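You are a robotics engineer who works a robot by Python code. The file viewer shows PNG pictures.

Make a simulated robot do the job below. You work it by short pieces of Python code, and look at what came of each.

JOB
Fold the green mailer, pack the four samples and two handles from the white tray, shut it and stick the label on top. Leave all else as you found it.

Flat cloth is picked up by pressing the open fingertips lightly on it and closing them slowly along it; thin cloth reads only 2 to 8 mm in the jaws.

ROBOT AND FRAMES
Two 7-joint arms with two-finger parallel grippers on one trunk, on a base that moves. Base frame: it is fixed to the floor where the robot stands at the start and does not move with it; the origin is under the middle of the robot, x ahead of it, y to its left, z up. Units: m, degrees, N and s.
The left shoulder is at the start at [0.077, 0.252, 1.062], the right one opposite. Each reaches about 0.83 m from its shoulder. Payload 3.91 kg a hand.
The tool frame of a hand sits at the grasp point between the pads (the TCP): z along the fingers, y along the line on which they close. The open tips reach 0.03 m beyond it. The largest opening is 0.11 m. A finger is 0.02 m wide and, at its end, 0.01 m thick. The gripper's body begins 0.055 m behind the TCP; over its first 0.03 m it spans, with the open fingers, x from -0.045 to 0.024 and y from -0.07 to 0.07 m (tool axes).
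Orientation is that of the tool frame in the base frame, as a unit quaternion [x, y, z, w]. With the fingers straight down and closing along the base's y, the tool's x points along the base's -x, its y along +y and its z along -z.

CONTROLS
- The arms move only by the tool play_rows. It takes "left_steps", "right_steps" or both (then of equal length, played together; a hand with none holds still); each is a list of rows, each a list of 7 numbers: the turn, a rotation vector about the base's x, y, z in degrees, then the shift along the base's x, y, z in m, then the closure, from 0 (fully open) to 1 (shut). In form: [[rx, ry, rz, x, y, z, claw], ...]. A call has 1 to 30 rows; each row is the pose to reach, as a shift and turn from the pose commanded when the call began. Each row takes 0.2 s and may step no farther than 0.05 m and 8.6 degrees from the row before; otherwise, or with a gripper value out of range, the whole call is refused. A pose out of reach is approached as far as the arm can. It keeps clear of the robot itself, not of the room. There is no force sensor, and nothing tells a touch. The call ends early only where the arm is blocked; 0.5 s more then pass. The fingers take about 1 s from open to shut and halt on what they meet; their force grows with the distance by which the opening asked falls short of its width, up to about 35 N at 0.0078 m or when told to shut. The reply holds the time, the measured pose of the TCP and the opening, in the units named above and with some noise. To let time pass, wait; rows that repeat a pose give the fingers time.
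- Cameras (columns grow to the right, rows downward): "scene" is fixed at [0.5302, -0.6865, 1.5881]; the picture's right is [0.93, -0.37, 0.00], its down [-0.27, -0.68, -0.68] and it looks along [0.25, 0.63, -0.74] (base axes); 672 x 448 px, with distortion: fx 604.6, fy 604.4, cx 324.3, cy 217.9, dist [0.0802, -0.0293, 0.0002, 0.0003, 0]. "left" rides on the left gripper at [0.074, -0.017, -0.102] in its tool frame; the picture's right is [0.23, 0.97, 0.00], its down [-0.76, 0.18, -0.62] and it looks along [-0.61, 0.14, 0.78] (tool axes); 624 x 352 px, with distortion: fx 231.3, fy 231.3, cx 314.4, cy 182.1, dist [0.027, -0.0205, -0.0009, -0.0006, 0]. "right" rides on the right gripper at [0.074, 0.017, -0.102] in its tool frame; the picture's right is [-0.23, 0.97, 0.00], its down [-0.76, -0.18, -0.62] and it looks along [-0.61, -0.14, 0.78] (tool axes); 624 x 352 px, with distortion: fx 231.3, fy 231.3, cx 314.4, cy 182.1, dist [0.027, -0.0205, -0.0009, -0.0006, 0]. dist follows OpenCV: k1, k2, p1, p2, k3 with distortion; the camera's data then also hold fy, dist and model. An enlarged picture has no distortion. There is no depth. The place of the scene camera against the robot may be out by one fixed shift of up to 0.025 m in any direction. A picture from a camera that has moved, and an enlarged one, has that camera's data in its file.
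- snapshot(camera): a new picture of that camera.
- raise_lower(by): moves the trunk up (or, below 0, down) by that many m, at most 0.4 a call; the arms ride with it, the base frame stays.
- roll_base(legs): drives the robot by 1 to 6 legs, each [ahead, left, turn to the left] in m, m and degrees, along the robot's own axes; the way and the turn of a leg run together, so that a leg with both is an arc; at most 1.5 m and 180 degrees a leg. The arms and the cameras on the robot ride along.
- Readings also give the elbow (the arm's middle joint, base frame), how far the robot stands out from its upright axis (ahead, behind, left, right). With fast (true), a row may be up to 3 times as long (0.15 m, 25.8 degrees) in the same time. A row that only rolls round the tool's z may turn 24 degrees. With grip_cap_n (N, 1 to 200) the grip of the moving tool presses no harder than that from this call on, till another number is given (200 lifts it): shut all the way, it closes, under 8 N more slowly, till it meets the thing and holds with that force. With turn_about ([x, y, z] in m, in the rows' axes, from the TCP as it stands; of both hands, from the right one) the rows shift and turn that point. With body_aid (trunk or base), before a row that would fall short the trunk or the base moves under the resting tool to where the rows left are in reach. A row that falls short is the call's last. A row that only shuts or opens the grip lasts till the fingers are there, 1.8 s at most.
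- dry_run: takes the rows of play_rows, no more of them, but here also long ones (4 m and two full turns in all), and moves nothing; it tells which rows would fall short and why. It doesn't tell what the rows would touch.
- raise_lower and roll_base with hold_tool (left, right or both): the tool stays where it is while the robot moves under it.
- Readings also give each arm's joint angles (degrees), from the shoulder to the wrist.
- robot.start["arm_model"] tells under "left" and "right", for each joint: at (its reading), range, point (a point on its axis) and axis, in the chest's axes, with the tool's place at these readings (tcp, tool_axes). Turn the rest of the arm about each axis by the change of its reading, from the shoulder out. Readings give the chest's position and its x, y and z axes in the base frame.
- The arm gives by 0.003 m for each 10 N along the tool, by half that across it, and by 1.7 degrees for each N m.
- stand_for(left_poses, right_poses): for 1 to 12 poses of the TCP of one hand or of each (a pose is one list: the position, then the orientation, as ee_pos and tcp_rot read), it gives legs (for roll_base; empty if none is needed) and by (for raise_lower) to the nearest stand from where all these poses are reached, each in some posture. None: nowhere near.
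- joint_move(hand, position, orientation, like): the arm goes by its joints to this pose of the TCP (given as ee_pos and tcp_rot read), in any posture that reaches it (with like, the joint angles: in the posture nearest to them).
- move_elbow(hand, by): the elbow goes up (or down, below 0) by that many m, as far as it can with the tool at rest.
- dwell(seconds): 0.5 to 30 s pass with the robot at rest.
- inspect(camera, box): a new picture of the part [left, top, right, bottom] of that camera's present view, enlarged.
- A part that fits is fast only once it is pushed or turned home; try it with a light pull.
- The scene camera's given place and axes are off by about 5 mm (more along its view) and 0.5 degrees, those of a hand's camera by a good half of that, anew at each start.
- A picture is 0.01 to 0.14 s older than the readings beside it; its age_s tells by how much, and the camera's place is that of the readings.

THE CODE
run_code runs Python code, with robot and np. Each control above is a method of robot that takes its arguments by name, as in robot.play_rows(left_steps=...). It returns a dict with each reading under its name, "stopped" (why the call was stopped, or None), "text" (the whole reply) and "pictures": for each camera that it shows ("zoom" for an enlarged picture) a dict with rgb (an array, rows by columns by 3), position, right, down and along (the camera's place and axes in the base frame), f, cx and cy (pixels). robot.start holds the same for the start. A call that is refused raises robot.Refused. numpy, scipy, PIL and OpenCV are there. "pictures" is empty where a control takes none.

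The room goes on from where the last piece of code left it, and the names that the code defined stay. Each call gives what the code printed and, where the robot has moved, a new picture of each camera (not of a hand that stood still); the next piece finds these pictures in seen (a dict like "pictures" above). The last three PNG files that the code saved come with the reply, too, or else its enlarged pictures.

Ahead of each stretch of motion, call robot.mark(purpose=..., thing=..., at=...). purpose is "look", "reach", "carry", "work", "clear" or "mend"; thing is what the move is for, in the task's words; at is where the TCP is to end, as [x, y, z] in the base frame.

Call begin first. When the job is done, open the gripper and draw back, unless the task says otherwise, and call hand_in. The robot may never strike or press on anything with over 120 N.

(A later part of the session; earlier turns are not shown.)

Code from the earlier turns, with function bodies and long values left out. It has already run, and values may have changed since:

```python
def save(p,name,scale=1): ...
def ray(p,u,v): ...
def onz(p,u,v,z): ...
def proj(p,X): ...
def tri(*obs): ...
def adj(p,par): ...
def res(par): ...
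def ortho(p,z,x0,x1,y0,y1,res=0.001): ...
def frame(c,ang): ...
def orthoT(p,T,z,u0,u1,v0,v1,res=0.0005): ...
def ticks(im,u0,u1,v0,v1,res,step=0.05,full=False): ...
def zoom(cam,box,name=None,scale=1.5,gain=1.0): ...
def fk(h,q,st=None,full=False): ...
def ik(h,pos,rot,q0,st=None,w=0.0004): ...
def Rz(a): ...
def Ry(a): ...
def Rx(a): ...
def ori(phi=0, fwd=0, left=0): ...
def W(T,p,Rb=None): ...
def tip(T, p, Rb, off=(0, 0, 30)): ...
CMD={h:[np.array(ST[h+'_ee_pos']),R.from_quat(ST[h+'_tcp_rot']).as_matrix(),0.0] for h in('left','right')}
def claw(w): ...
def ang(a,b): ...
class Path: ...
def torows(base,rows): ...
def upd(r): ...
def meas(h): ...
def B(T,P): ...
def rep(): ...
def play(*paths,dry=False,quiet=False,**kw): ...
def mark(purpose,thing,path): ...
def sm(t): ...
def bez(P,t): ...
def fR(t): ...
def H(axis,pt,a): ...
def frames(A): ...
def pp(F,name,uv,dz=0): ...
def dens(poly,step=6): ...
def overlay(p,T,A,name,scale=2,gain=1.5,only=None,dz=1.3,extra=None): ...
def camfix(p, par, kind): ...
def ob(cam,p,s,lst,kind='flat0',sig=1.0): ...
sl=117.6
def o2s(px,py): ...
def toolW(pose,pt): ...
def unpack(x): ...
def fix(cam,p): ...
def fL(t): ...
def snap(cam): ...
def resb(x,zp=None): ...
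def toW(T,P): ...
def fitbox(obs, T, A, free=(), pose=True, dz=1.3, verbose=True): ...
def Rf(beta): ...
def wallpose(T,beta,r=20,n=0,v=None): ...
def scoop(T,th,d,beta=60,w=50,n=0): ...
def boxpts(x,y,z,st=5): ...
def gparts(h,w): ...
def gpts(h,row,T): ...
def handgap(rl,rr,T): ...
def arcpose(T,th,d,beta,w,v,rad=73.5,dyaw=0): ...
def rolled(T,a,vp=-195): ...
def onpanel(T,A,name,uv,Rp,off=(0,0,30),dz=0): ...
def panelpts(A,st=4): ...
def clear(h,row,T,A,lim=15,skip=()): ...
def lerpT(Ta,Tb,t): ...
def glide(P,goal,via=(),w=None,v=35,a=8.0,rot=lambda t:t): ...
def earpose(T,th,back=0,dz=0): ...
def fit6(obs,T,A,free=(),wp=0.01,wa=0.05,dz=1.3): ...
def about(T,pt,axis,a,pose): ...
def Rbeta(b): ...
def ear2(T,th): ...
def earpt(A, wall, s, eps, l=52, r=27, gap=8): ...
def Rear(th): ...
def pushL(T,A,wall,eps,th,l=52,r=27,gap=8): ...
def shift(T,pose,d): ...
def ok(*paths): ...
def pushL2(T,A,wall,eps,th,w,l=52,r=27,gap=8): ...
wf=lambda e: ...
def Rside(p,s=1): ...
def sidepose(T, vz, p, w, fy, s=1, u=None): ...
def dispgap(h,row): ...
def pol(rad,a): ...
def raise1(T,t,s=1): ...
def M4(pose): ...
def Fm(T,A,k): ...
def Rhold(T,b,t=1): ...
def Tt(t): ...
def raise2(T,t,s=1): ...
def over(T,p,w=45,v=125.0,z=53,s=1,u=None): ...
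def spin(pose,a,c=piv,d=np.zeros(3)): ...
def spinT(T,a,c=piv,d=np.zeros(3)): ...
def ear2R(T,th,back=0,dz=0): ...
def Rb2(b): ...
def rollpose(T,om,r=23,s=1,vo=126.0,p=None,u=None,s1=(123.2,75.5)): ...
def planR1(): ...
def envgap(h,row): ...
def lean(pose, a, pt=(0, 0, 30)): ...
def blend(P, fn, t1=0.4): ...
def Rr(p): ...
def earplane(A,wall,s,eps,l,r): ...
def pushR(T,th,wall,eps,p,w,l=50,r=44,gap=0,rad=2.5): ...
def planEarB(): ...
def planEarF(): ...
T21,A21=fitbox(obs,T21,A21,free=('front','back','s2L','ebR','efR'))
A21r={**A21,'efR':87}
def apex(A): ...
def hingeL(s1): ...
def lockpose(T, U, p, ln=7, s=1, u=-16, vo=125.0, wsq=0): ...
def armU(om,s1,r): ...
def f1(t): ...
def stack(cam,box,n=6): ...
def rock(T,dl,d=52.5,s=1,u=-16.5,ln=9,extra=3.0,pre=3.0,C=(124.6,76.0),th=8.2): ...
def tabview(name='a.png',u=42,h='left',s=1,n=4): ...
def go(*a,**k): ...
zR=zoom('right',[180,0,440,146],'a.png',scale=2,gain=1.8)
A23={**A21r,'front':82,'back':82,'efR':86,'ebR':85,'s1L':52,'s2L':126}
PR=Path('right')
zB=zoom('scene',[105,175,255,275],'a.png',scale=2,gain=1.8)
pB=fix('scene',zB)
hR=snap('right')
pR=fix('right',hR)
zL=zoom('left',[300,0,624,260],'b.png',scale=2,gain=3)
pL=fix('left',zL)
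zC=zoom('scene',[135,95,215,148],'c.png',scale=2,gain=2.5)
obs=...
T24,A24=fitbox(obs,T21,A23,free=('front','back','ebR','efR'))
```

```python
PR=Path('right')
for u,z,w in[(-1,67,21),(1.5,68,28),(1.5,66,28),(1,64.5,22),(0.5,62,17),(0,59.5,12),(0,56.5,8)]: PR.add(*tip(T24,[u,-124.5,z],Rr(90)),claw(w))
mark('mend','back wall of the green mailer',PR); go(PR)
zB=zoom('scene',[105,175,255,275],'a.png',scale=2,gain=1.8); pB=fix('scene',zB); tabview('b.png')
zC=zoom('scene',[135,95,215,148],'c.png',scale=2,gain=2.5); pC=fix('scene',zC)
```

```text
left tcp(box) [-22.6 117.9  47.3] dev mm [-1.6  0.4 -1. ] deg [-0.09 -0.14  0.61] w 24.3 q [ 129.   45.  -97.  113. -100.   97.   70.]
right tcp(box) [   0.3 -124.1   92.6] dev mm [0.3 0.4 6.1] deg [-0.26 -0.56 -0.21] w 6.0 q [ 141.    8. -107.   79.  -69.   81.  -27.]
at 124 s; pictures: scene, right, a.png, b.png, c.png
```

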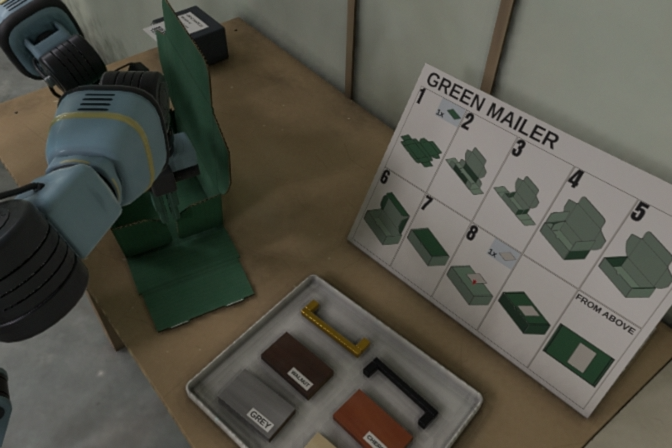

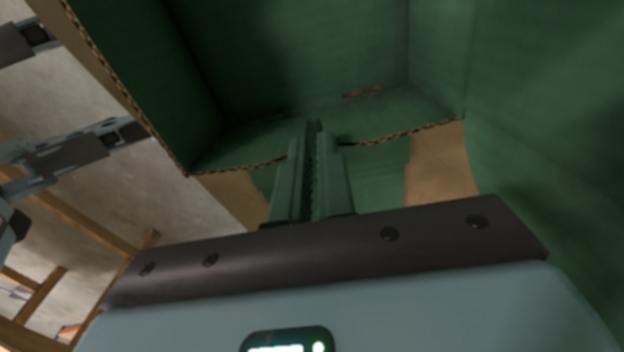

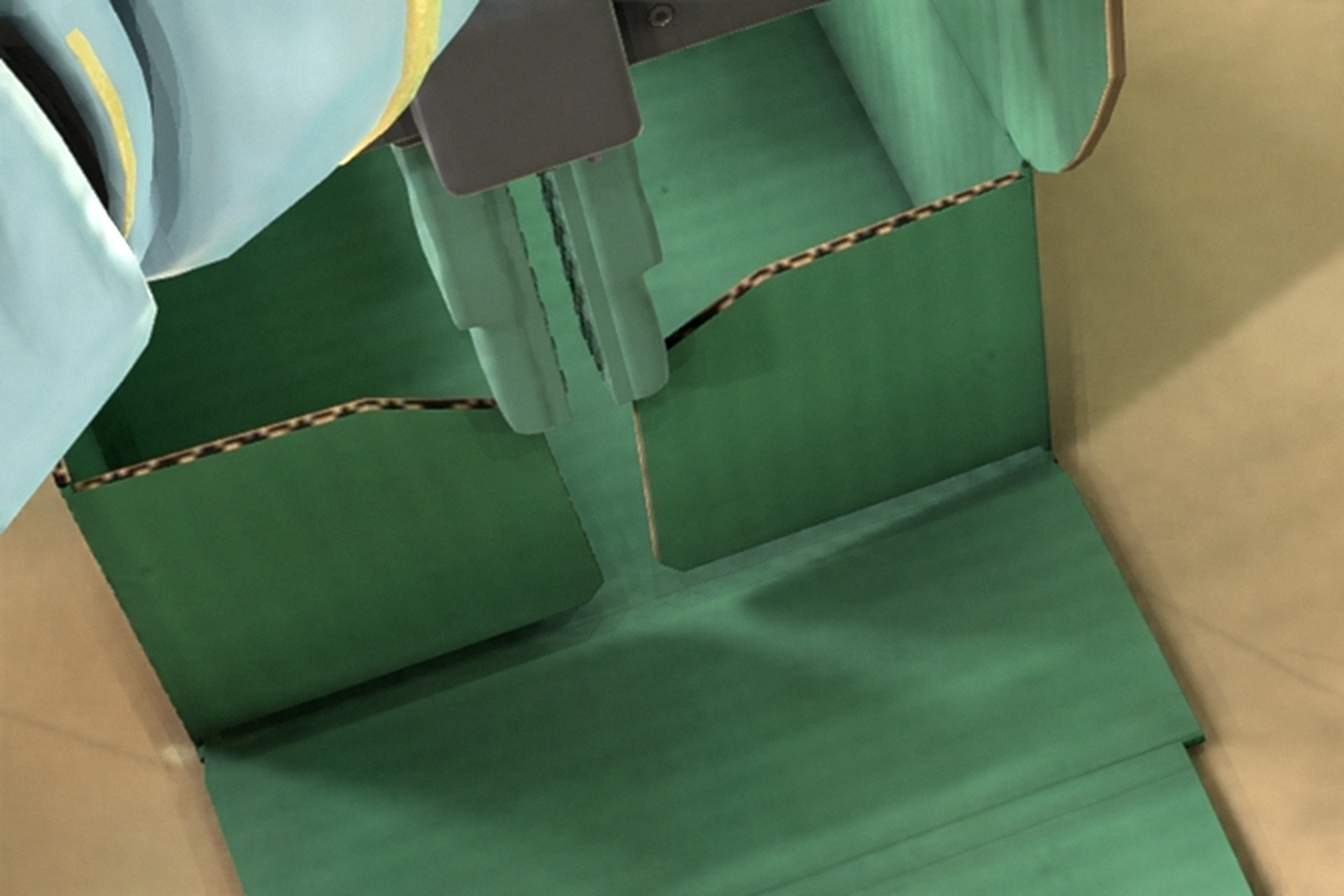

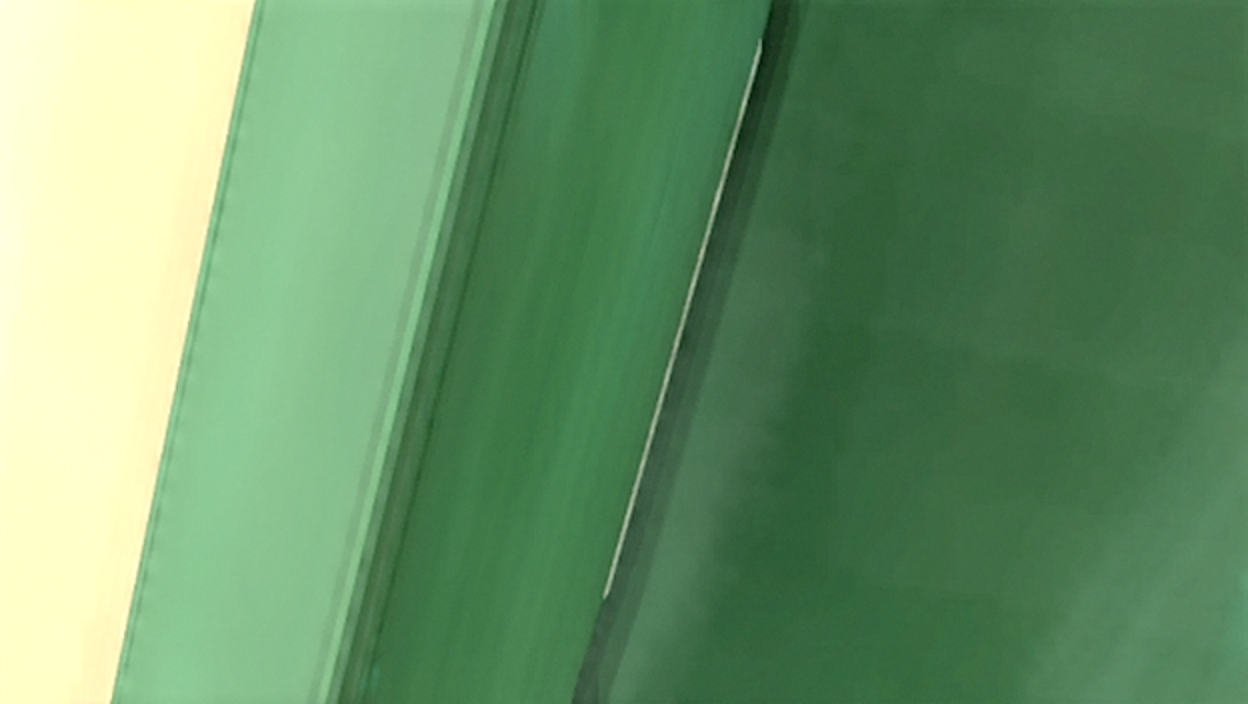

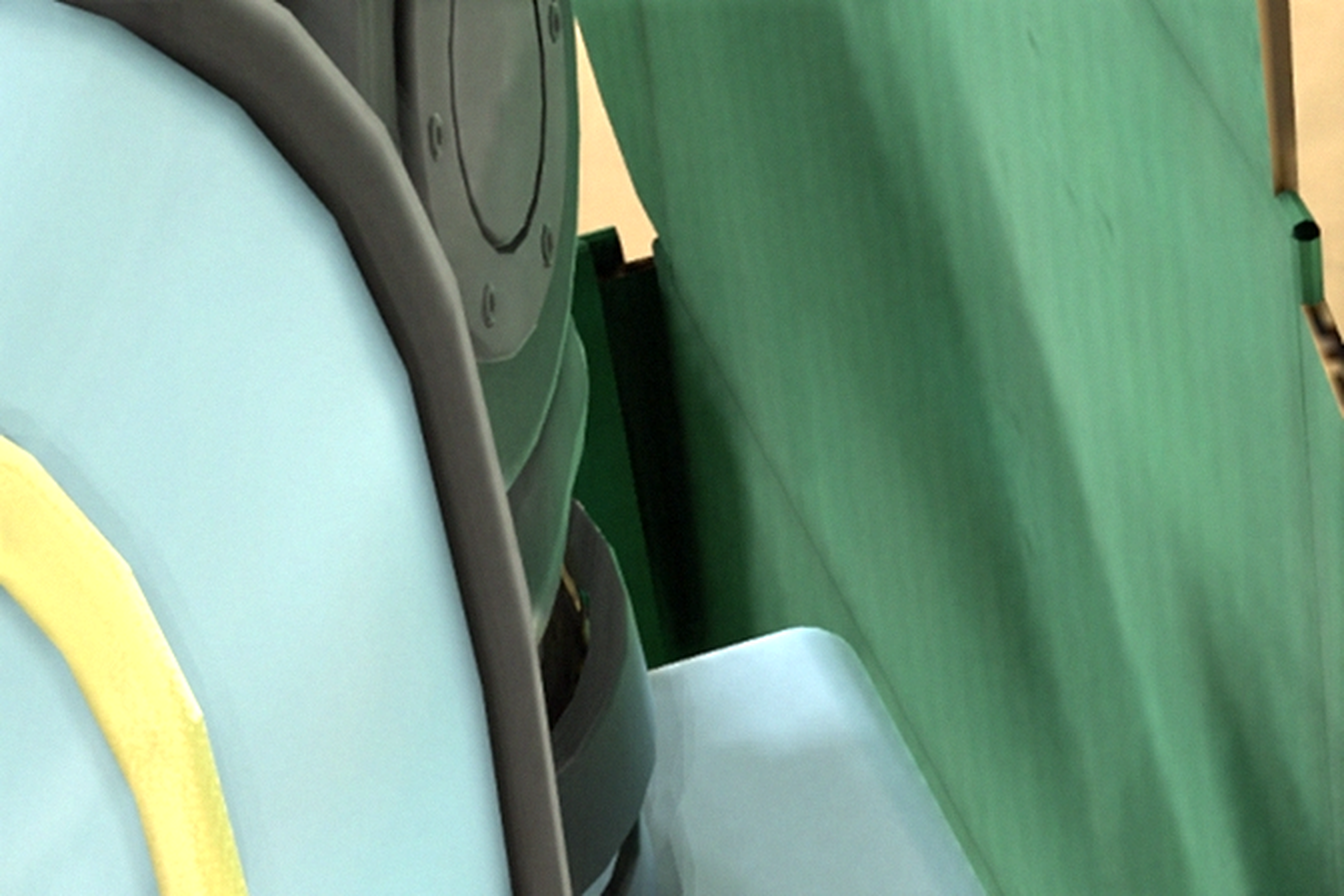

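```python
A25={**A24,'front':86,'back':86,'s1L':60,'s2L':119}
def f2(t): return lockpose(T24,np.array([113.4+1.0*t,15.8]),104-11.5*t,9+21*t,u=-17.5+11.5*t,vo=125.2)
print(B(T24,f2(0)[0]),f2(0)[2],B(T24,CMD['left'][0]))
PL=Path('left'); PL.curve(blend(PL,f2,0.5),v=10,a=6.5)
q=lockpose(T24,np.array([116.3,15.8]),92.5,30,u=-6,vo=124.7); PL.to(q[:2],w=0,n=1)
for r in PL.rows: print(B(T24,r[0]).round(1),round(110*(1-r[2]),1),clear('left',r,T24,A25,12,skip=[('fing',k) for k in('s2L','s1L','sideL','efL','ebL')]),round(handgap(r,CMD['right'],T24)))
print('palm edge',B(T24,toolW(q,(-24,0,-55))),'bump',B(T24,toolW(q,(-45,0,-65))))
PR=Path('right'); PR.add(*tip(T24,[0,-124.5,56],Rr(90)),claw(2)); PR.add(*tip(T24,[0,-124.5,54],Rr(90)),claw(2))
mark('work','tabs of the left side wall',PL); go(PL,PR,grip_cap_n=14)
zC=zoom('scene',[135,95,215,148],'c.png',scale=2,gain=2.5); pC=fix('scene',zC)
zB=zoom('scene',[20,40,200,160],'a.png',scale=2,gain=1.8)
```

```text
[-22.193  118.8519  49.2614] 26.01318768515676 [-21.0162 117.4712  48.3256]
[-21.4 118.6  48.5] 22.0 {} 64
[-21.8 119.7  48.5] 19.8 {} 83
[-21.4 119.9  47.9] 16.6 {'body/s1L': 9.3, 'body/s2L': 9.3} 95
[-21. 120.  47.] 13.4 {'body/front': 8.9, 'body/efL': 10.4, 'body/sideL': 7.4, 'body/s1L': 4.4, 'body/s2L': 4.3} 104
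[-21.  120.7  47. ] 0.0 {'body/front': 9.0, 'body/efL': 10.3, 'body/sideL': 7.5, 'body/s1L': 4.5, 'body/s2L': 4.4} 105
palm edge [-69.2846 119.1162  82.5938] bump [-92.4711 119.1965  80.7558]
left tcp(box) [-23.3 120.8  47.7] dev mm [-2.3  0.1  0.7] deg [-1.04  0.01 -0.04] w 9.4 q [ 125.   56.  -95.  129. -120.   82.   79.]
right tcp(box) [   0.2 -125.4   89.7] dev mm [ 0.2 -0.9  5.7] deg [-0.01 -0.32 -0.21] w 0.0 q [ 141.    8. -107.   79.  -69.   80.  -28.]
at 126 s; pictures: scene, right, left, c.png, a.png
```

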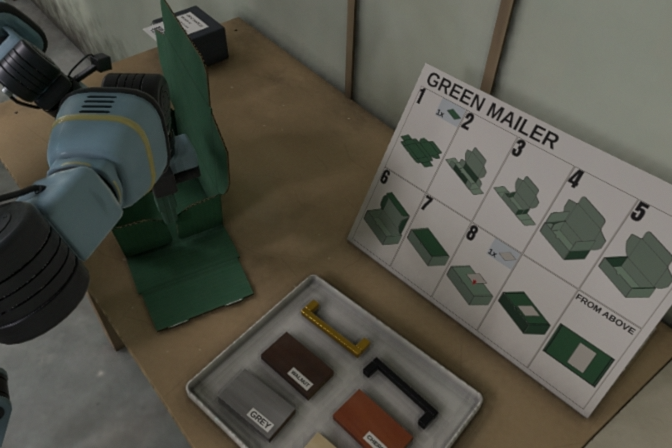

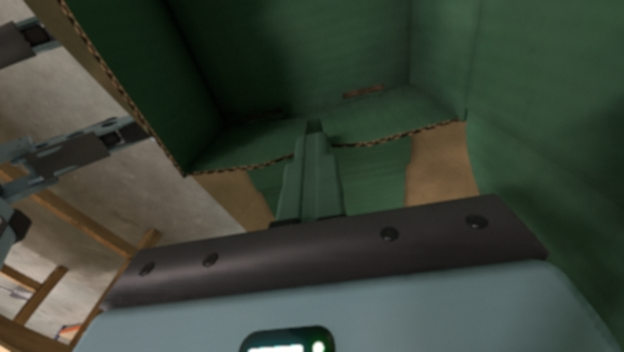

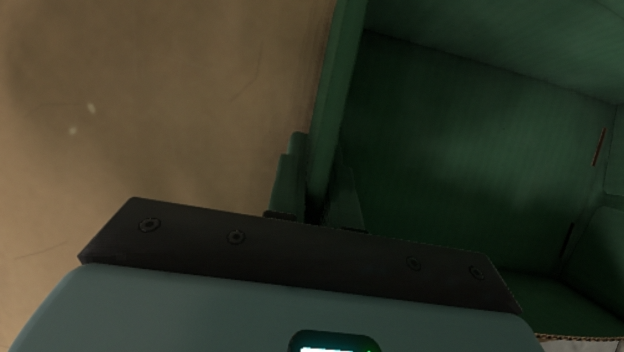

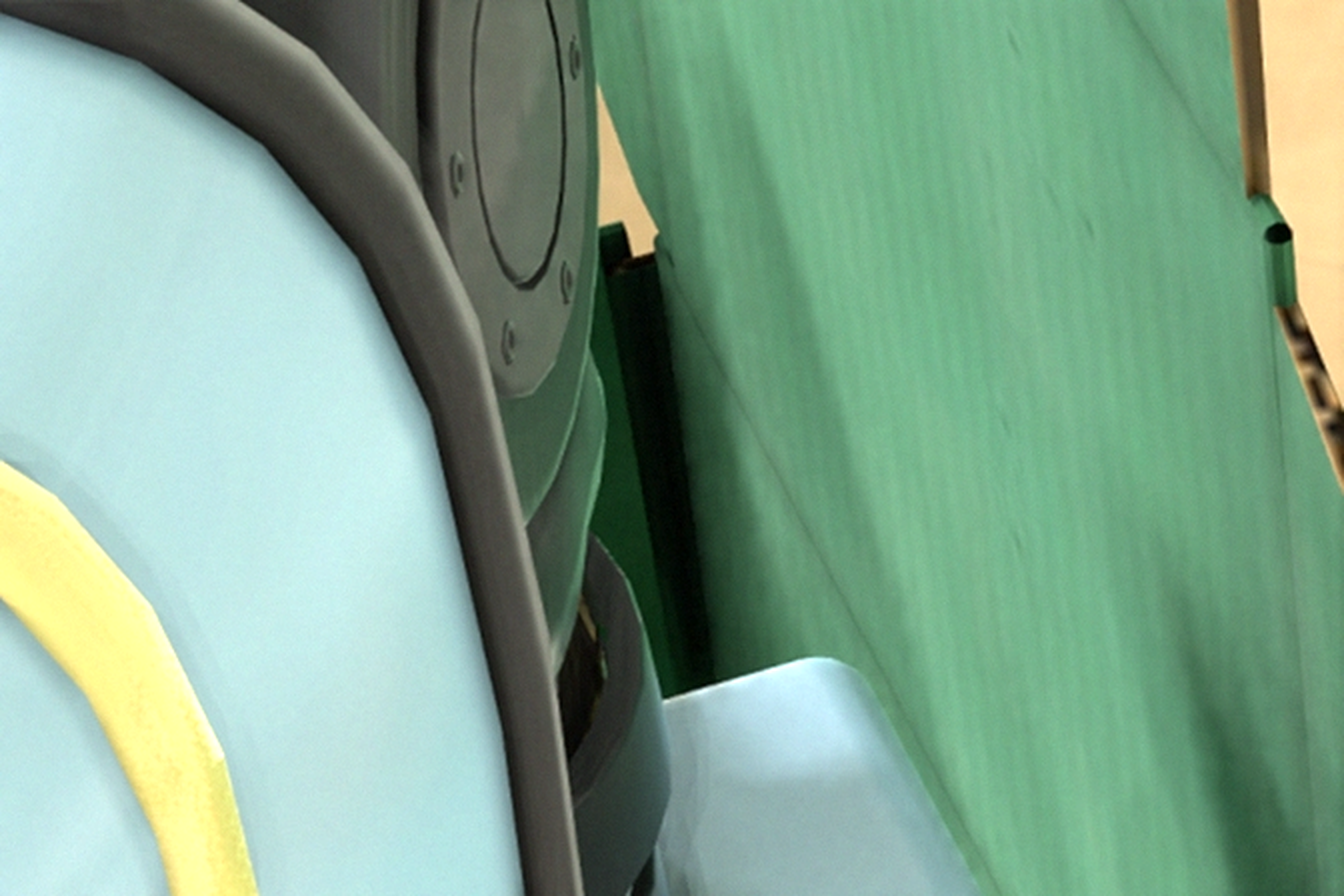

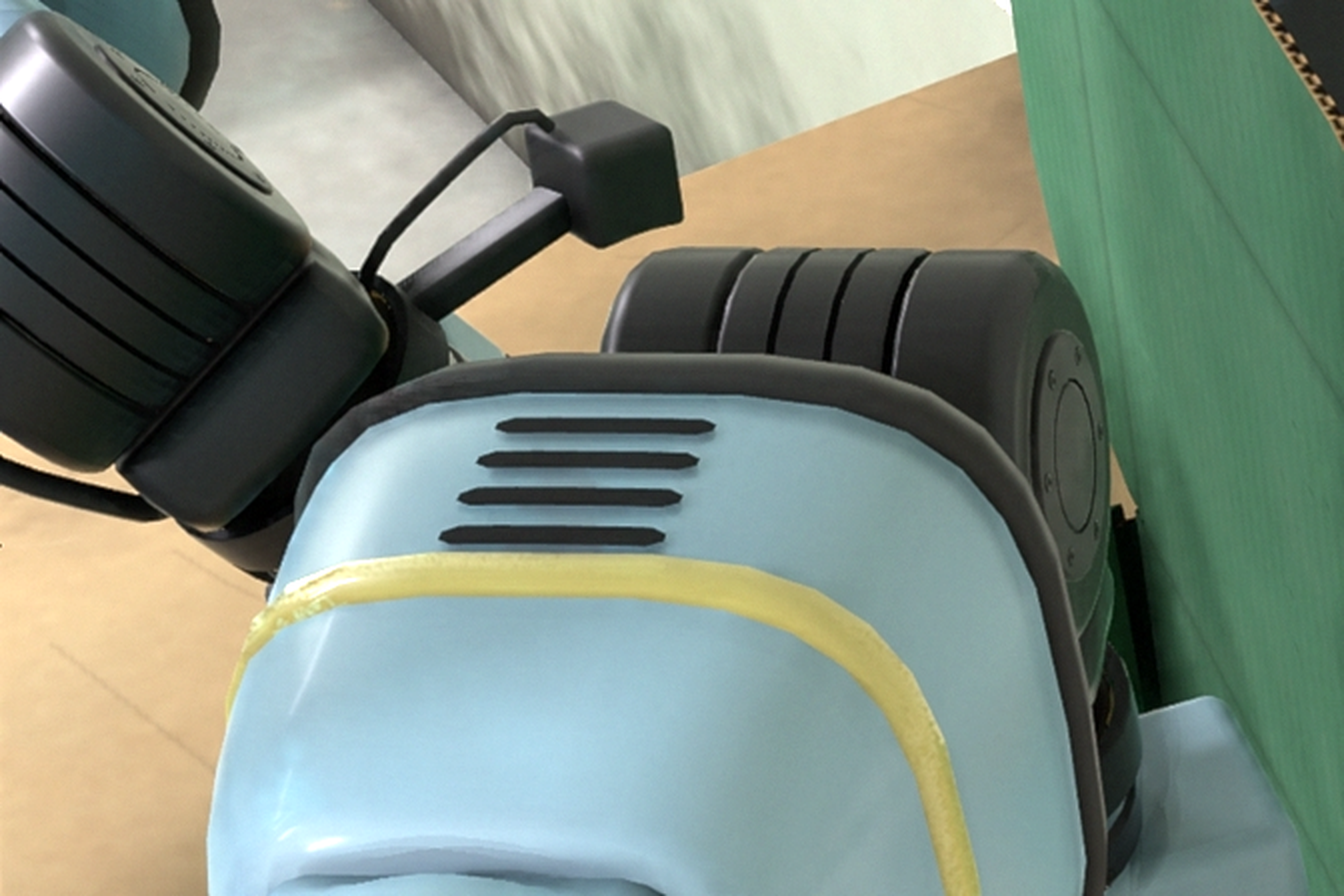

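```python
PL=Path('left'); b=(PL.cur[0].copy(),PL.cur[1].copy())
for k in(0.25,0.5,0.75,1.0):
    PL.add(*shift(T24,lean(b,4.0*k,(0,0,0)),[6*k,0,-22*k]),1.0)
mark('work','tabs of the left side wall',PL); go(PL)
m=meas('left'); print('palm edge',B(T24,toolW(m,(-24,0,-55))),'tip corner',B(T24,toolW(m,(-10,0,30))),'bump',B(T24,toolW(m,(-45,0,-65))))
zC=zoom('scene',[135,95,215,148],'c.png',scale=2,gain=2.5); pC=fix('scene',zC)
zL=zoom('left',[280,0,480,200],'b.png',scale=2,gain=3)
```

```text
left tcp(box) [-22.6 120.4  43.9] dev mm [-7.6 -0.3 18.9] deg [-1.74  0.23 -0.52] w 8.9 q [ 123.   57.  -95.  130. -126.   80.   80.]
right tcp(box) [  -0.1 -125.2   90.2] dev mm [-0.1 -0.7  6.2] deg [ 0.05 -0.89 -0.21] w 0.0 q [ 140.    8. -107.   79.  -70.   80.  -28.]
palm edge [-73.1411 120.4484  76.272 ] tip corner [-14.2441 120.7401  13.4066] bump [-96.1548 120.7032  72.9098]
at 127 s; pictures: scene, left, c.png, b.png
```

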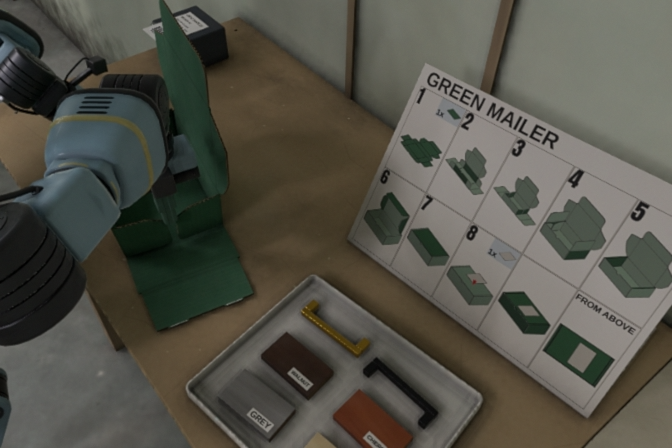

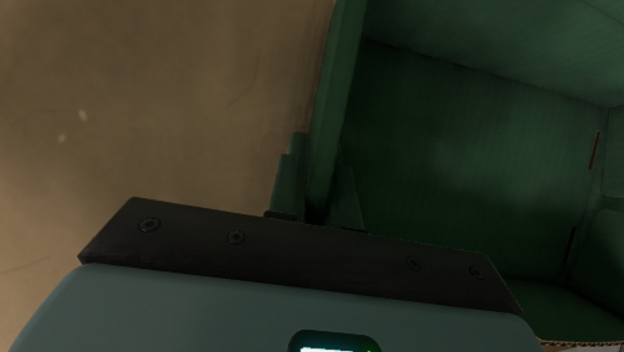

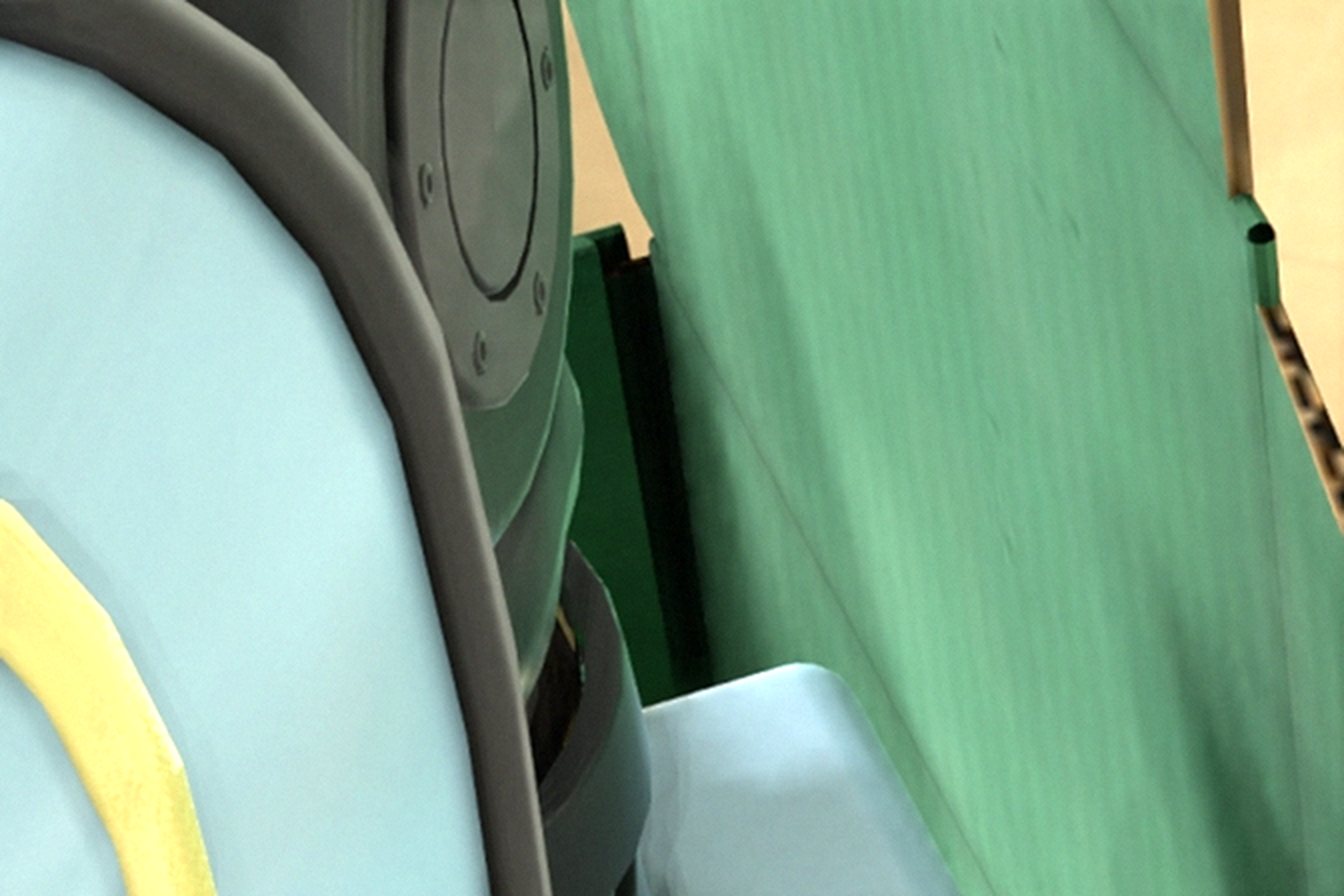

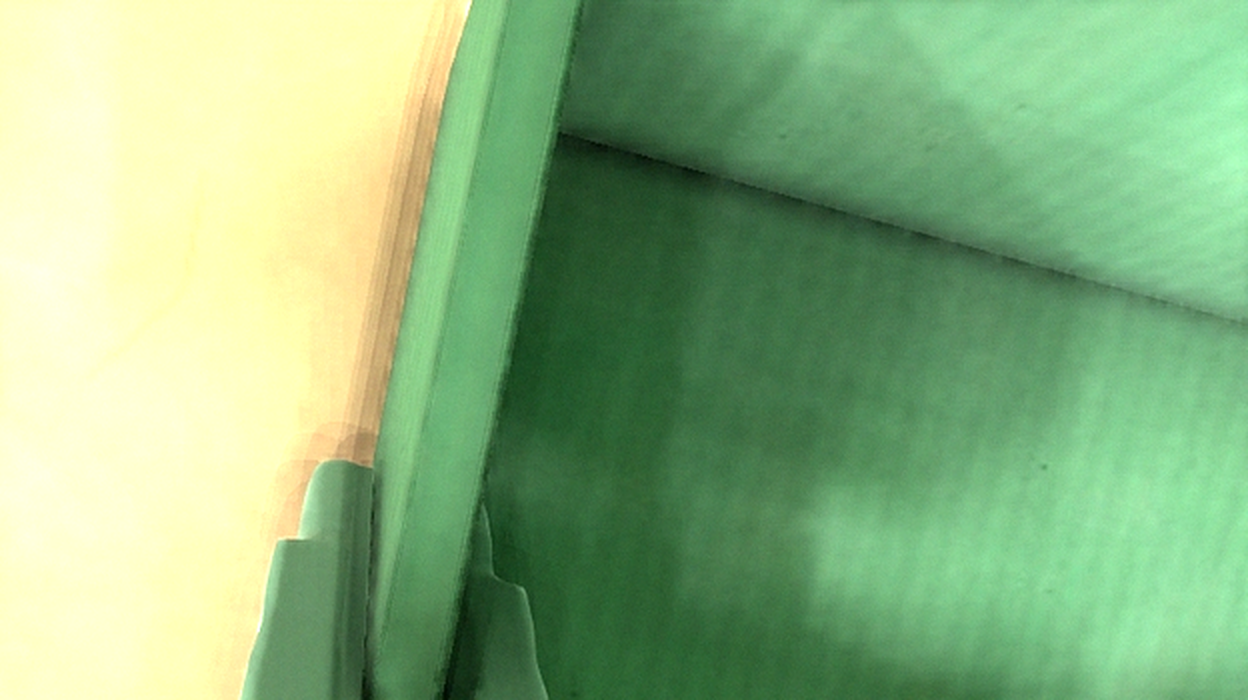

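```python
pc=fix('scene',zoom('scene',[70,100,205,190]))
Rm=lockpose(T21,np.array([116.8,20.0]),90.56,9,u=-16.5)[1]; pm=W(T21,[-21.3,120.5,53.5])
sy=-np.sign(Rm[1,1])
def totool(px,y):
    o,d=ray(pc,(px[0]+.5)/2-.5,(px[1]+.5)/2-.5); o=Rm.T@(o-pm)*1000; d=Rm.T@d; return (o+d*(y-o[1])/d[1]).round(1)
for y in(50,56,62):
    print(y,[totool(p,sy*y) for p in[(283,361),(335,345),(498,277),(544,258),(412,311),(236,270),(308,288),(466,226)]])
print('tip',[totool(p,sy*14.3) for p in[(500,541),(611,497)]])
print('bump',[totool(p,sy*22) for p in[(105,252),(5,105)]])
```

```text
50 [array([-24.6,  50. , -51.8]), array([-16. ,  50. , -50.8]), array([ 12.8,  50. , -51. ]), array([ 21.,  50., -51.]), array([ -2.2,  50. , -51.3]), array([-23.7,  50. , -72.1]), array([-15.1,  50. , -63.5]), array([ 12.2,  50. , -63. ])]
56 [array([-23.9,  56. , -56.3]), array([-15.3,  56. , -55.3]), array([ 13.3,  56. , -55.5]), array([ 21.4,  56. , -55.5]), array([ -1.7,  56. , -55.8]), array([-23. ,  56. , -76.5]), array([-14.5,  56. , -67.9]), array([ 12.7,  56. , -67.4])]
62 [array([-23.2,  62. , -60.9]), array([-14.6,  62. , -59.9]), array([ 13.7,  62. , -60. ]), array([ 21.8,  62. , -60.1]), array([ -1.1,  62. , -60.3]), array([-22.3,  62. , -80.9]), array([-13.8,  62. , -72.3]), array([ 13.1,  62. , -71.8])]
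tip [array([-11.9,  14.3,  29.6]), array([ 9.1, 14.3, 30.2])]
bump [array([-44. ,  22. , -64.9]), array([-45.4,  22. , -98.4])]
at 127 s; pictures: 417_zoom.png
```

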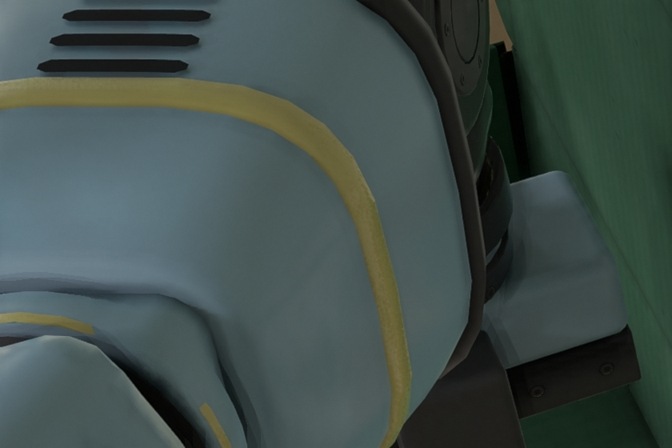

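```python
PE=(-22.5,0,-55.5)
PL=Path('left'); q1=lockpose(T24,np.array([114.0,14.8]),92,32,u=1,vo=124.9); print(B(T24,q1[0]),q1[2],B(T24,toolW(q1,PE)))
m=meas('left'); PL.add(m[0],m[1],1.0); PL.add(*shift(T24,m,[1,-1,1.5]),claw(q1[2])); PL.add(q1[0],q1[1],claw(q1[2]))
for k in(0.33,0.66,1.0): PL.add(*shift(T24,lean(q1[:2],1.5*k,(0,0,0)),[3*k,0,-13.5*k]),claw(q1[2]))
mark('mend','tabs of the left side wall',PL); go(PL,grip_cap_n=200)
m=meas('left'); print('palm edge',B(T24,toolW(m,PE)),'tip corner',B(T24,toolW(m,(-10,0,30))))
zC=zoom('scene',[135,95,215,148],'c.png',scale=2,gain=2.5); pC=fix('scene',zC)
zL=zoom('left',[280,0,480,200],'b.png',scale=2,gain=3)
```

```text
[-14.8976 119.6227  45.7525] 13.029209212701208 [-63.3892 118.3963  80.8746]
left tcp(box) [-15.6 121.3  44.1] dev mm [-3.7  1.7 11.8] deg [-0.75  1.01 -0.01] w 13.9 q [ 124.   56.  -96.  128. -124.   80.   80.]
right tcp(box) [  -0.1 -123.9   88.8] dev mm [-0.1  0.6  4.8] deg [-0.02 -0.49 -0.21] w 0.0 q [ 140.    8. -107.   79.  -70.   80.  -28.]
palm edge [-64.4177 120.5619  78.8196] tip corner [ -7.9471 121.9526  13.4312]
at 129 s; pictures: scene, left, c.png, b.png
```

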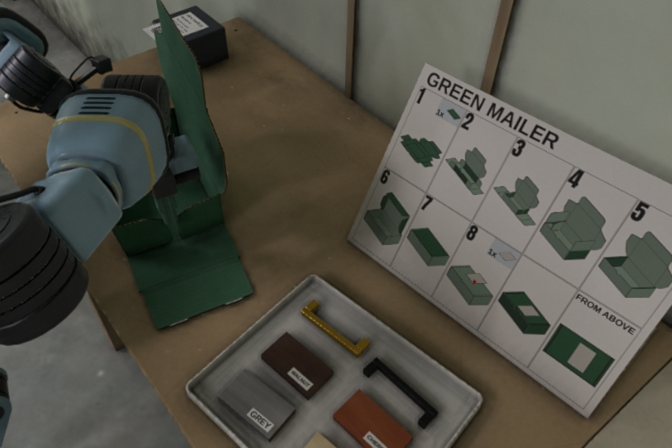

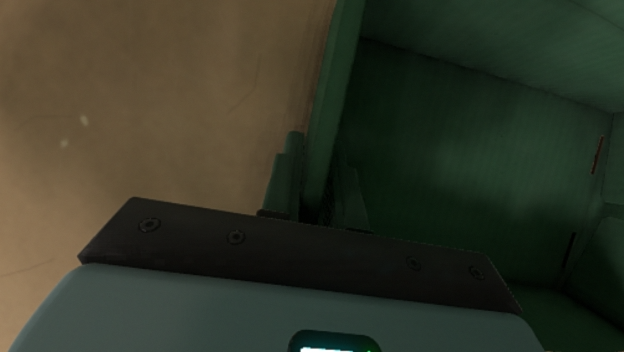

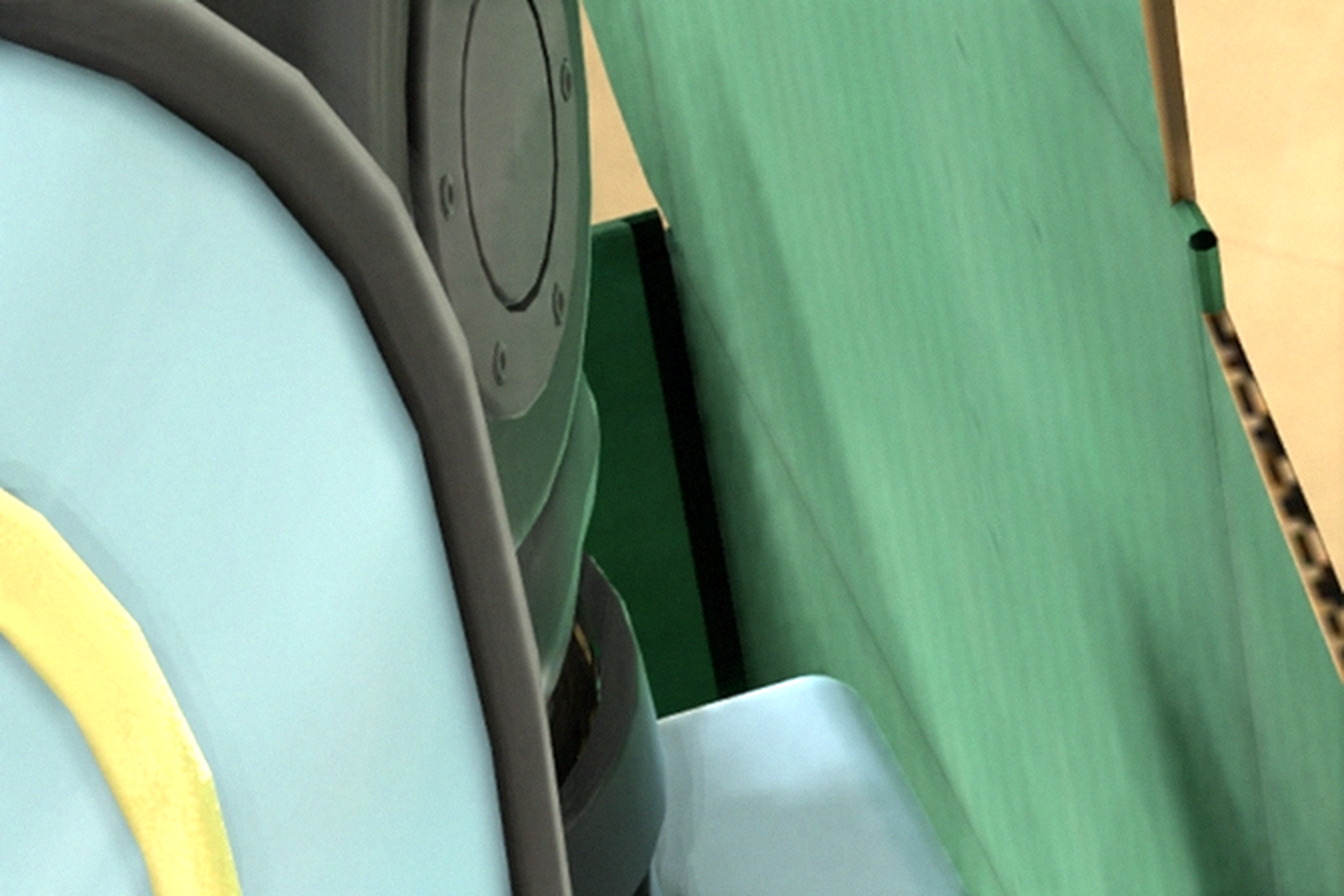

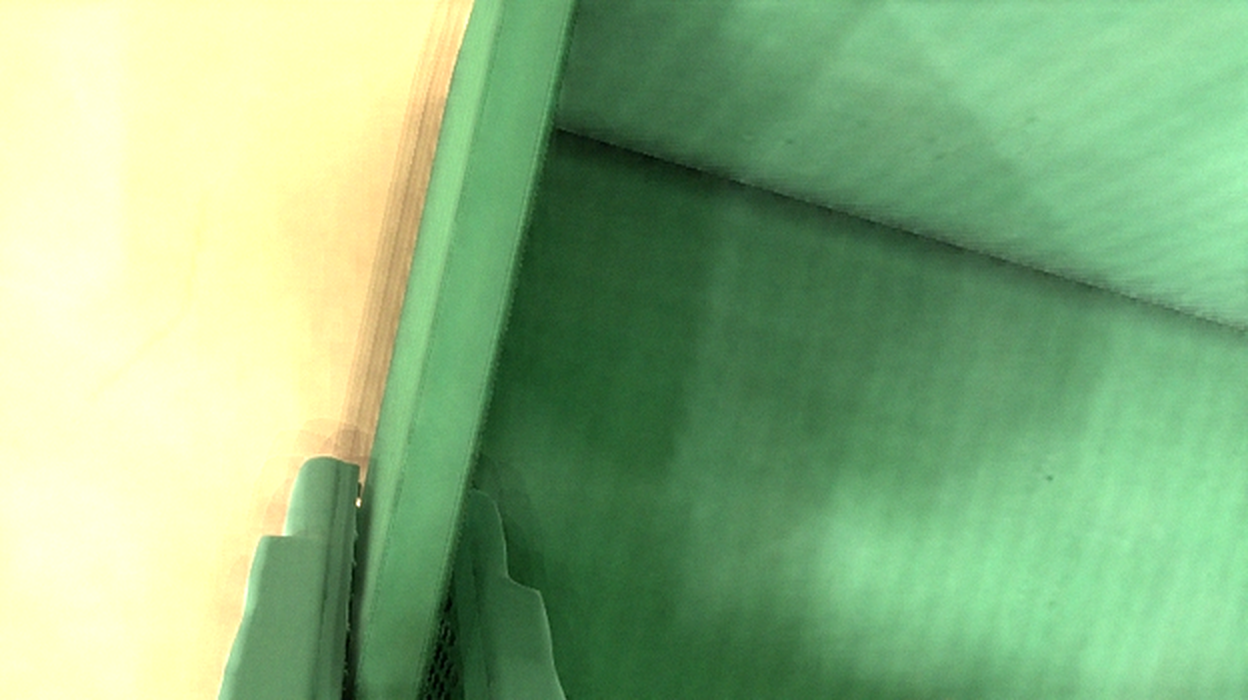

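```python
PL=Path('left'); b=(PL.cur[0].copy(),PL.cur[1].copy()); piv=B(T24,toolW(b,PE)); piv[1]=118
for a,w in[(0,17),(2.5,17),(5,17),(7,17)]:
    PL.add(*shift(T24,about(T24,piv,[1,0,0],a,b),[0,0.12*a,-0.2*a]),claw(w))
mark('mend','tabs of the left side wall',PL); go(PL)
m=meas('left'); print('palm edge',B(T24,toolW(m,PE)),'inner tip corner',B(T24,toolW(m,(-10,sy*8.5,30))))
zC=zoom('scene',[135,95,215,148],'c.png',scale=2,gain=2.5); pC=fix('scene',zC)
zL=zoom('left',[280,0,480,200],'b.png',scale=2,gain=3); tabview()
```

```text
left tcp(box) [-15.3 122.5  43.2] dev mm [-3.4 -2.1 11.9] deg [-1.45  1.58 -0.41] w 18.0 q [ 125.   54.  -97.  128. -124.   86.   78.]
right tcp(box) [   0.1 -126.    88.1] dev mm [ 0.1 -1.5  4.1] deg [-0.01 -0.32 -0.21] w 0.0 q [ 140.    8. -107.   79.  -70.   80.  -28.]
palm edge [-63.8239 118.3885  78.1119] inner tip corner [ -8.0149 117.993   11.5991]
at 130 s; pictures: scene, left, c.png, b.png, a.png
```

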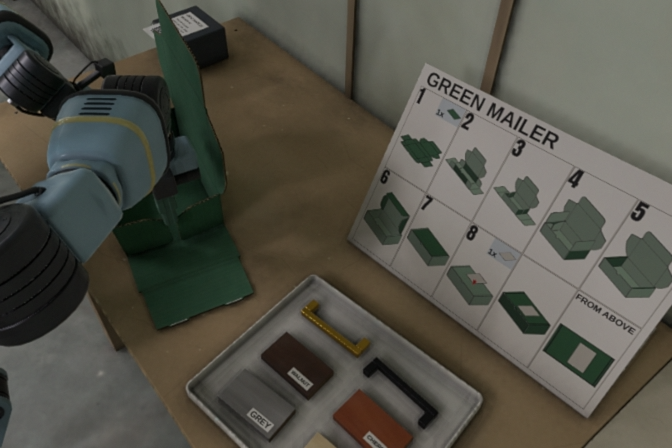

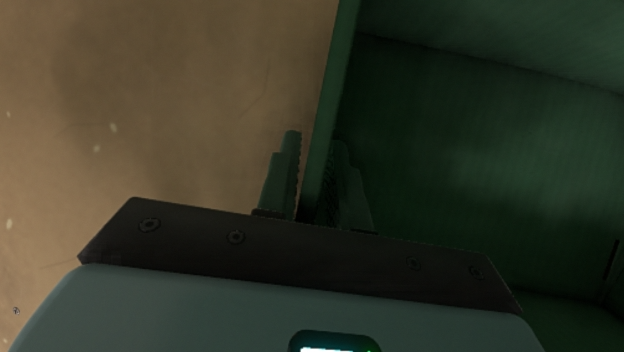

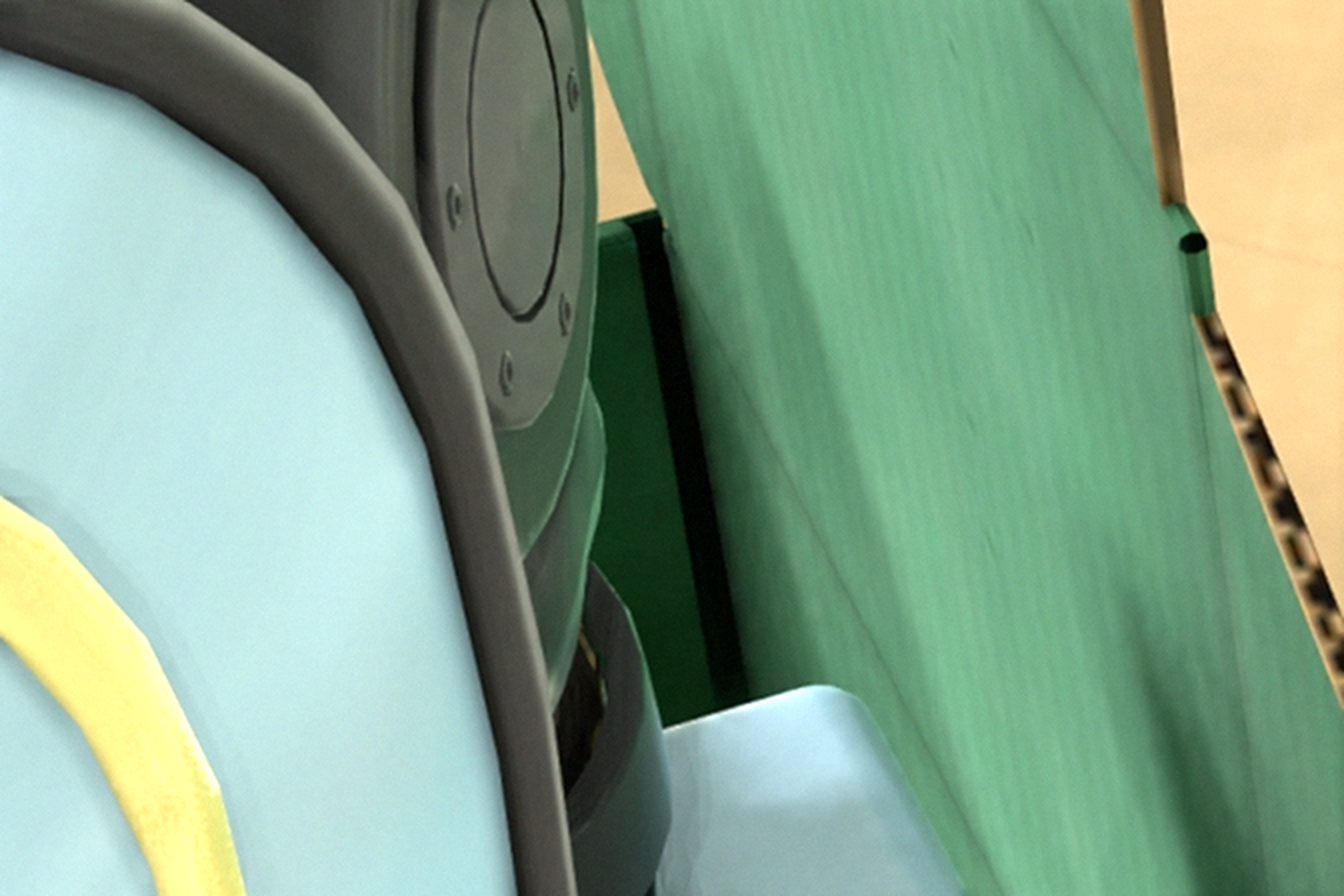

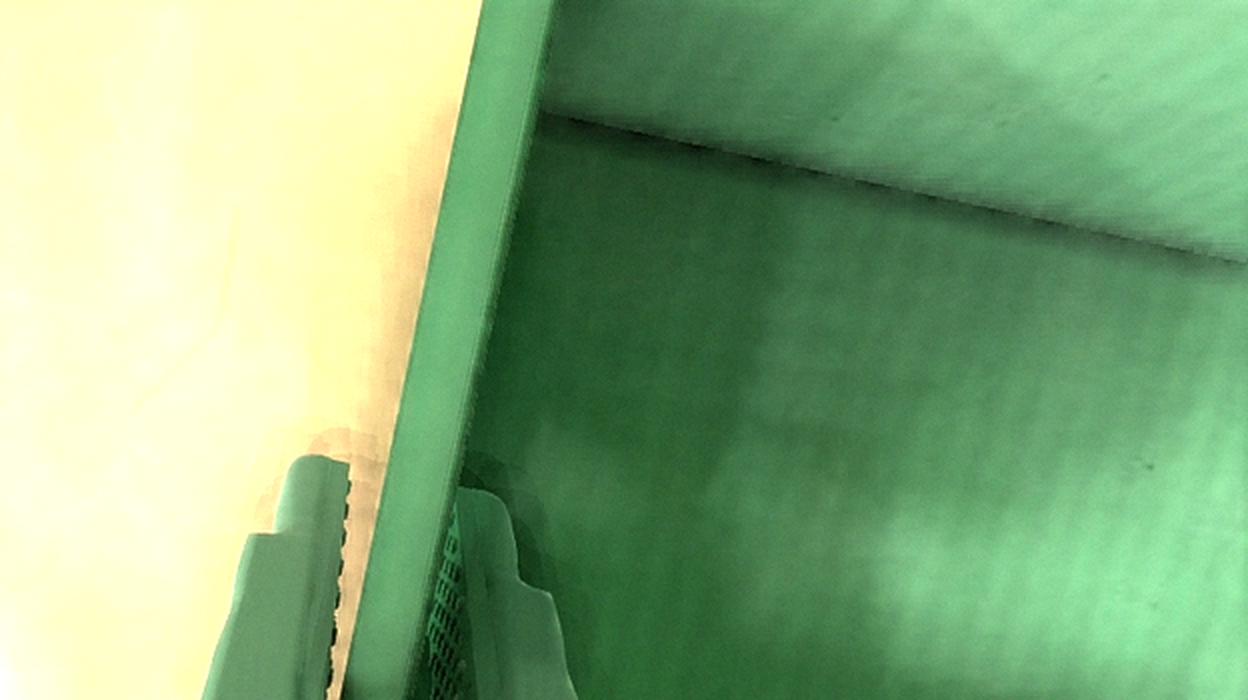

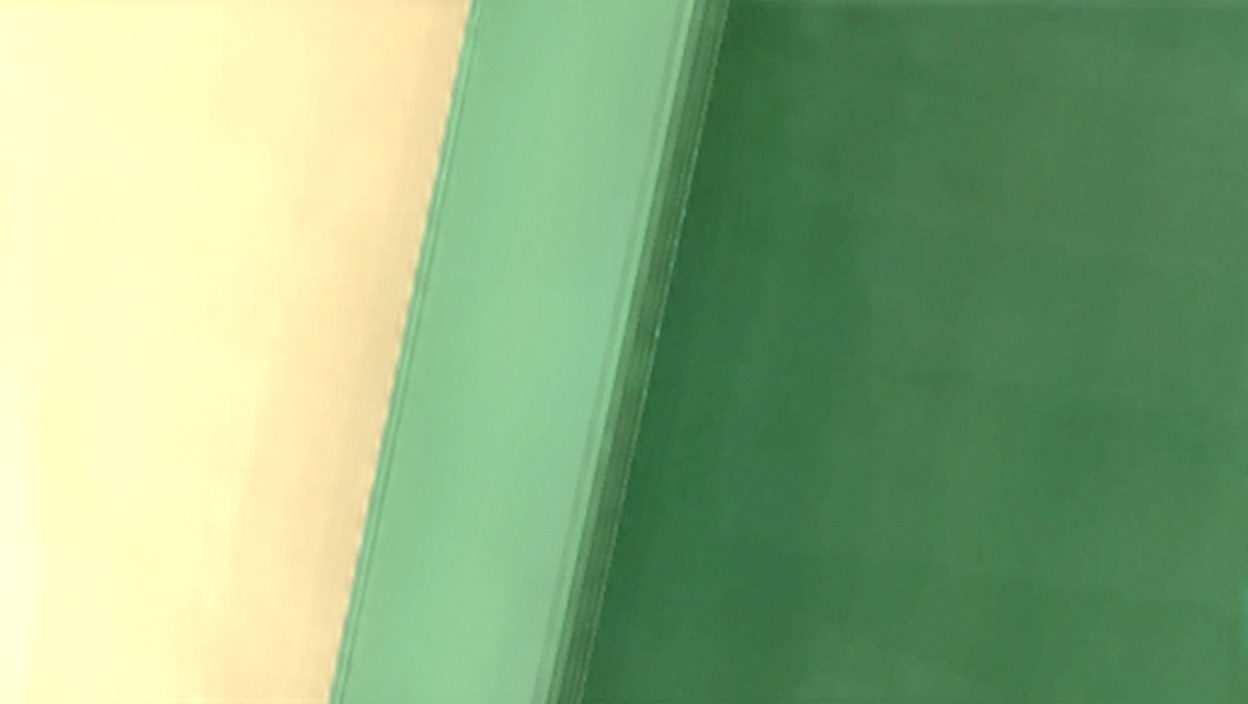

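```python
PL=Path('left'); b=(PL.cur[0].copy(),PL.cur[1].copy()); piv=B(T24,toolW(b,PE)); piv[1]=119
for a,w in[(3,20.5),(6,24)]:
    PL.add(*shift(T24,about(T24,piv,[1,0,0],a,b),[0,0.1*a,-0.2*a]),claw(w))
mark('mend','tabs of the left side wall',PL); go(PL)
m=meas('left'); print('palm edge',B(T24,toolW(m,PE)),'inner tip corner',B(T24,toolW(m,(-10,sy*12,30))))
zC=zoom('scene',[135,95,215,148],'c.png',scale=2,gain=2.5); pC=fix('scene',zC)
zL=zoom('left',[280,0,480,200],'b.png',scale=2,gain=3); tabview()
```

```text
left tcp(box) [-15.4 124.8  44. ] dev mm [-3.5 -3.9 13.1] deg [-2.42  1.62 -1.08] w 24.7 q [ 126.   52.  -98.  127. -125.   90.   77.]
right tcp(box) [   0.1 -126.5   88.1] dev mm [ 0.1 -2.   4.1] deg [-0.02 -0.49 -0.21] w 0.0 q [ 140.    8. -107.   79.  -70.   80.  -28.]
palm edge [-63.9475 118.3498  78.4182] inner tip corner [ -8.1512 119.5678  11.3675]
at 131 s; pictures: scene, left, c.png, b.png, a.png
```

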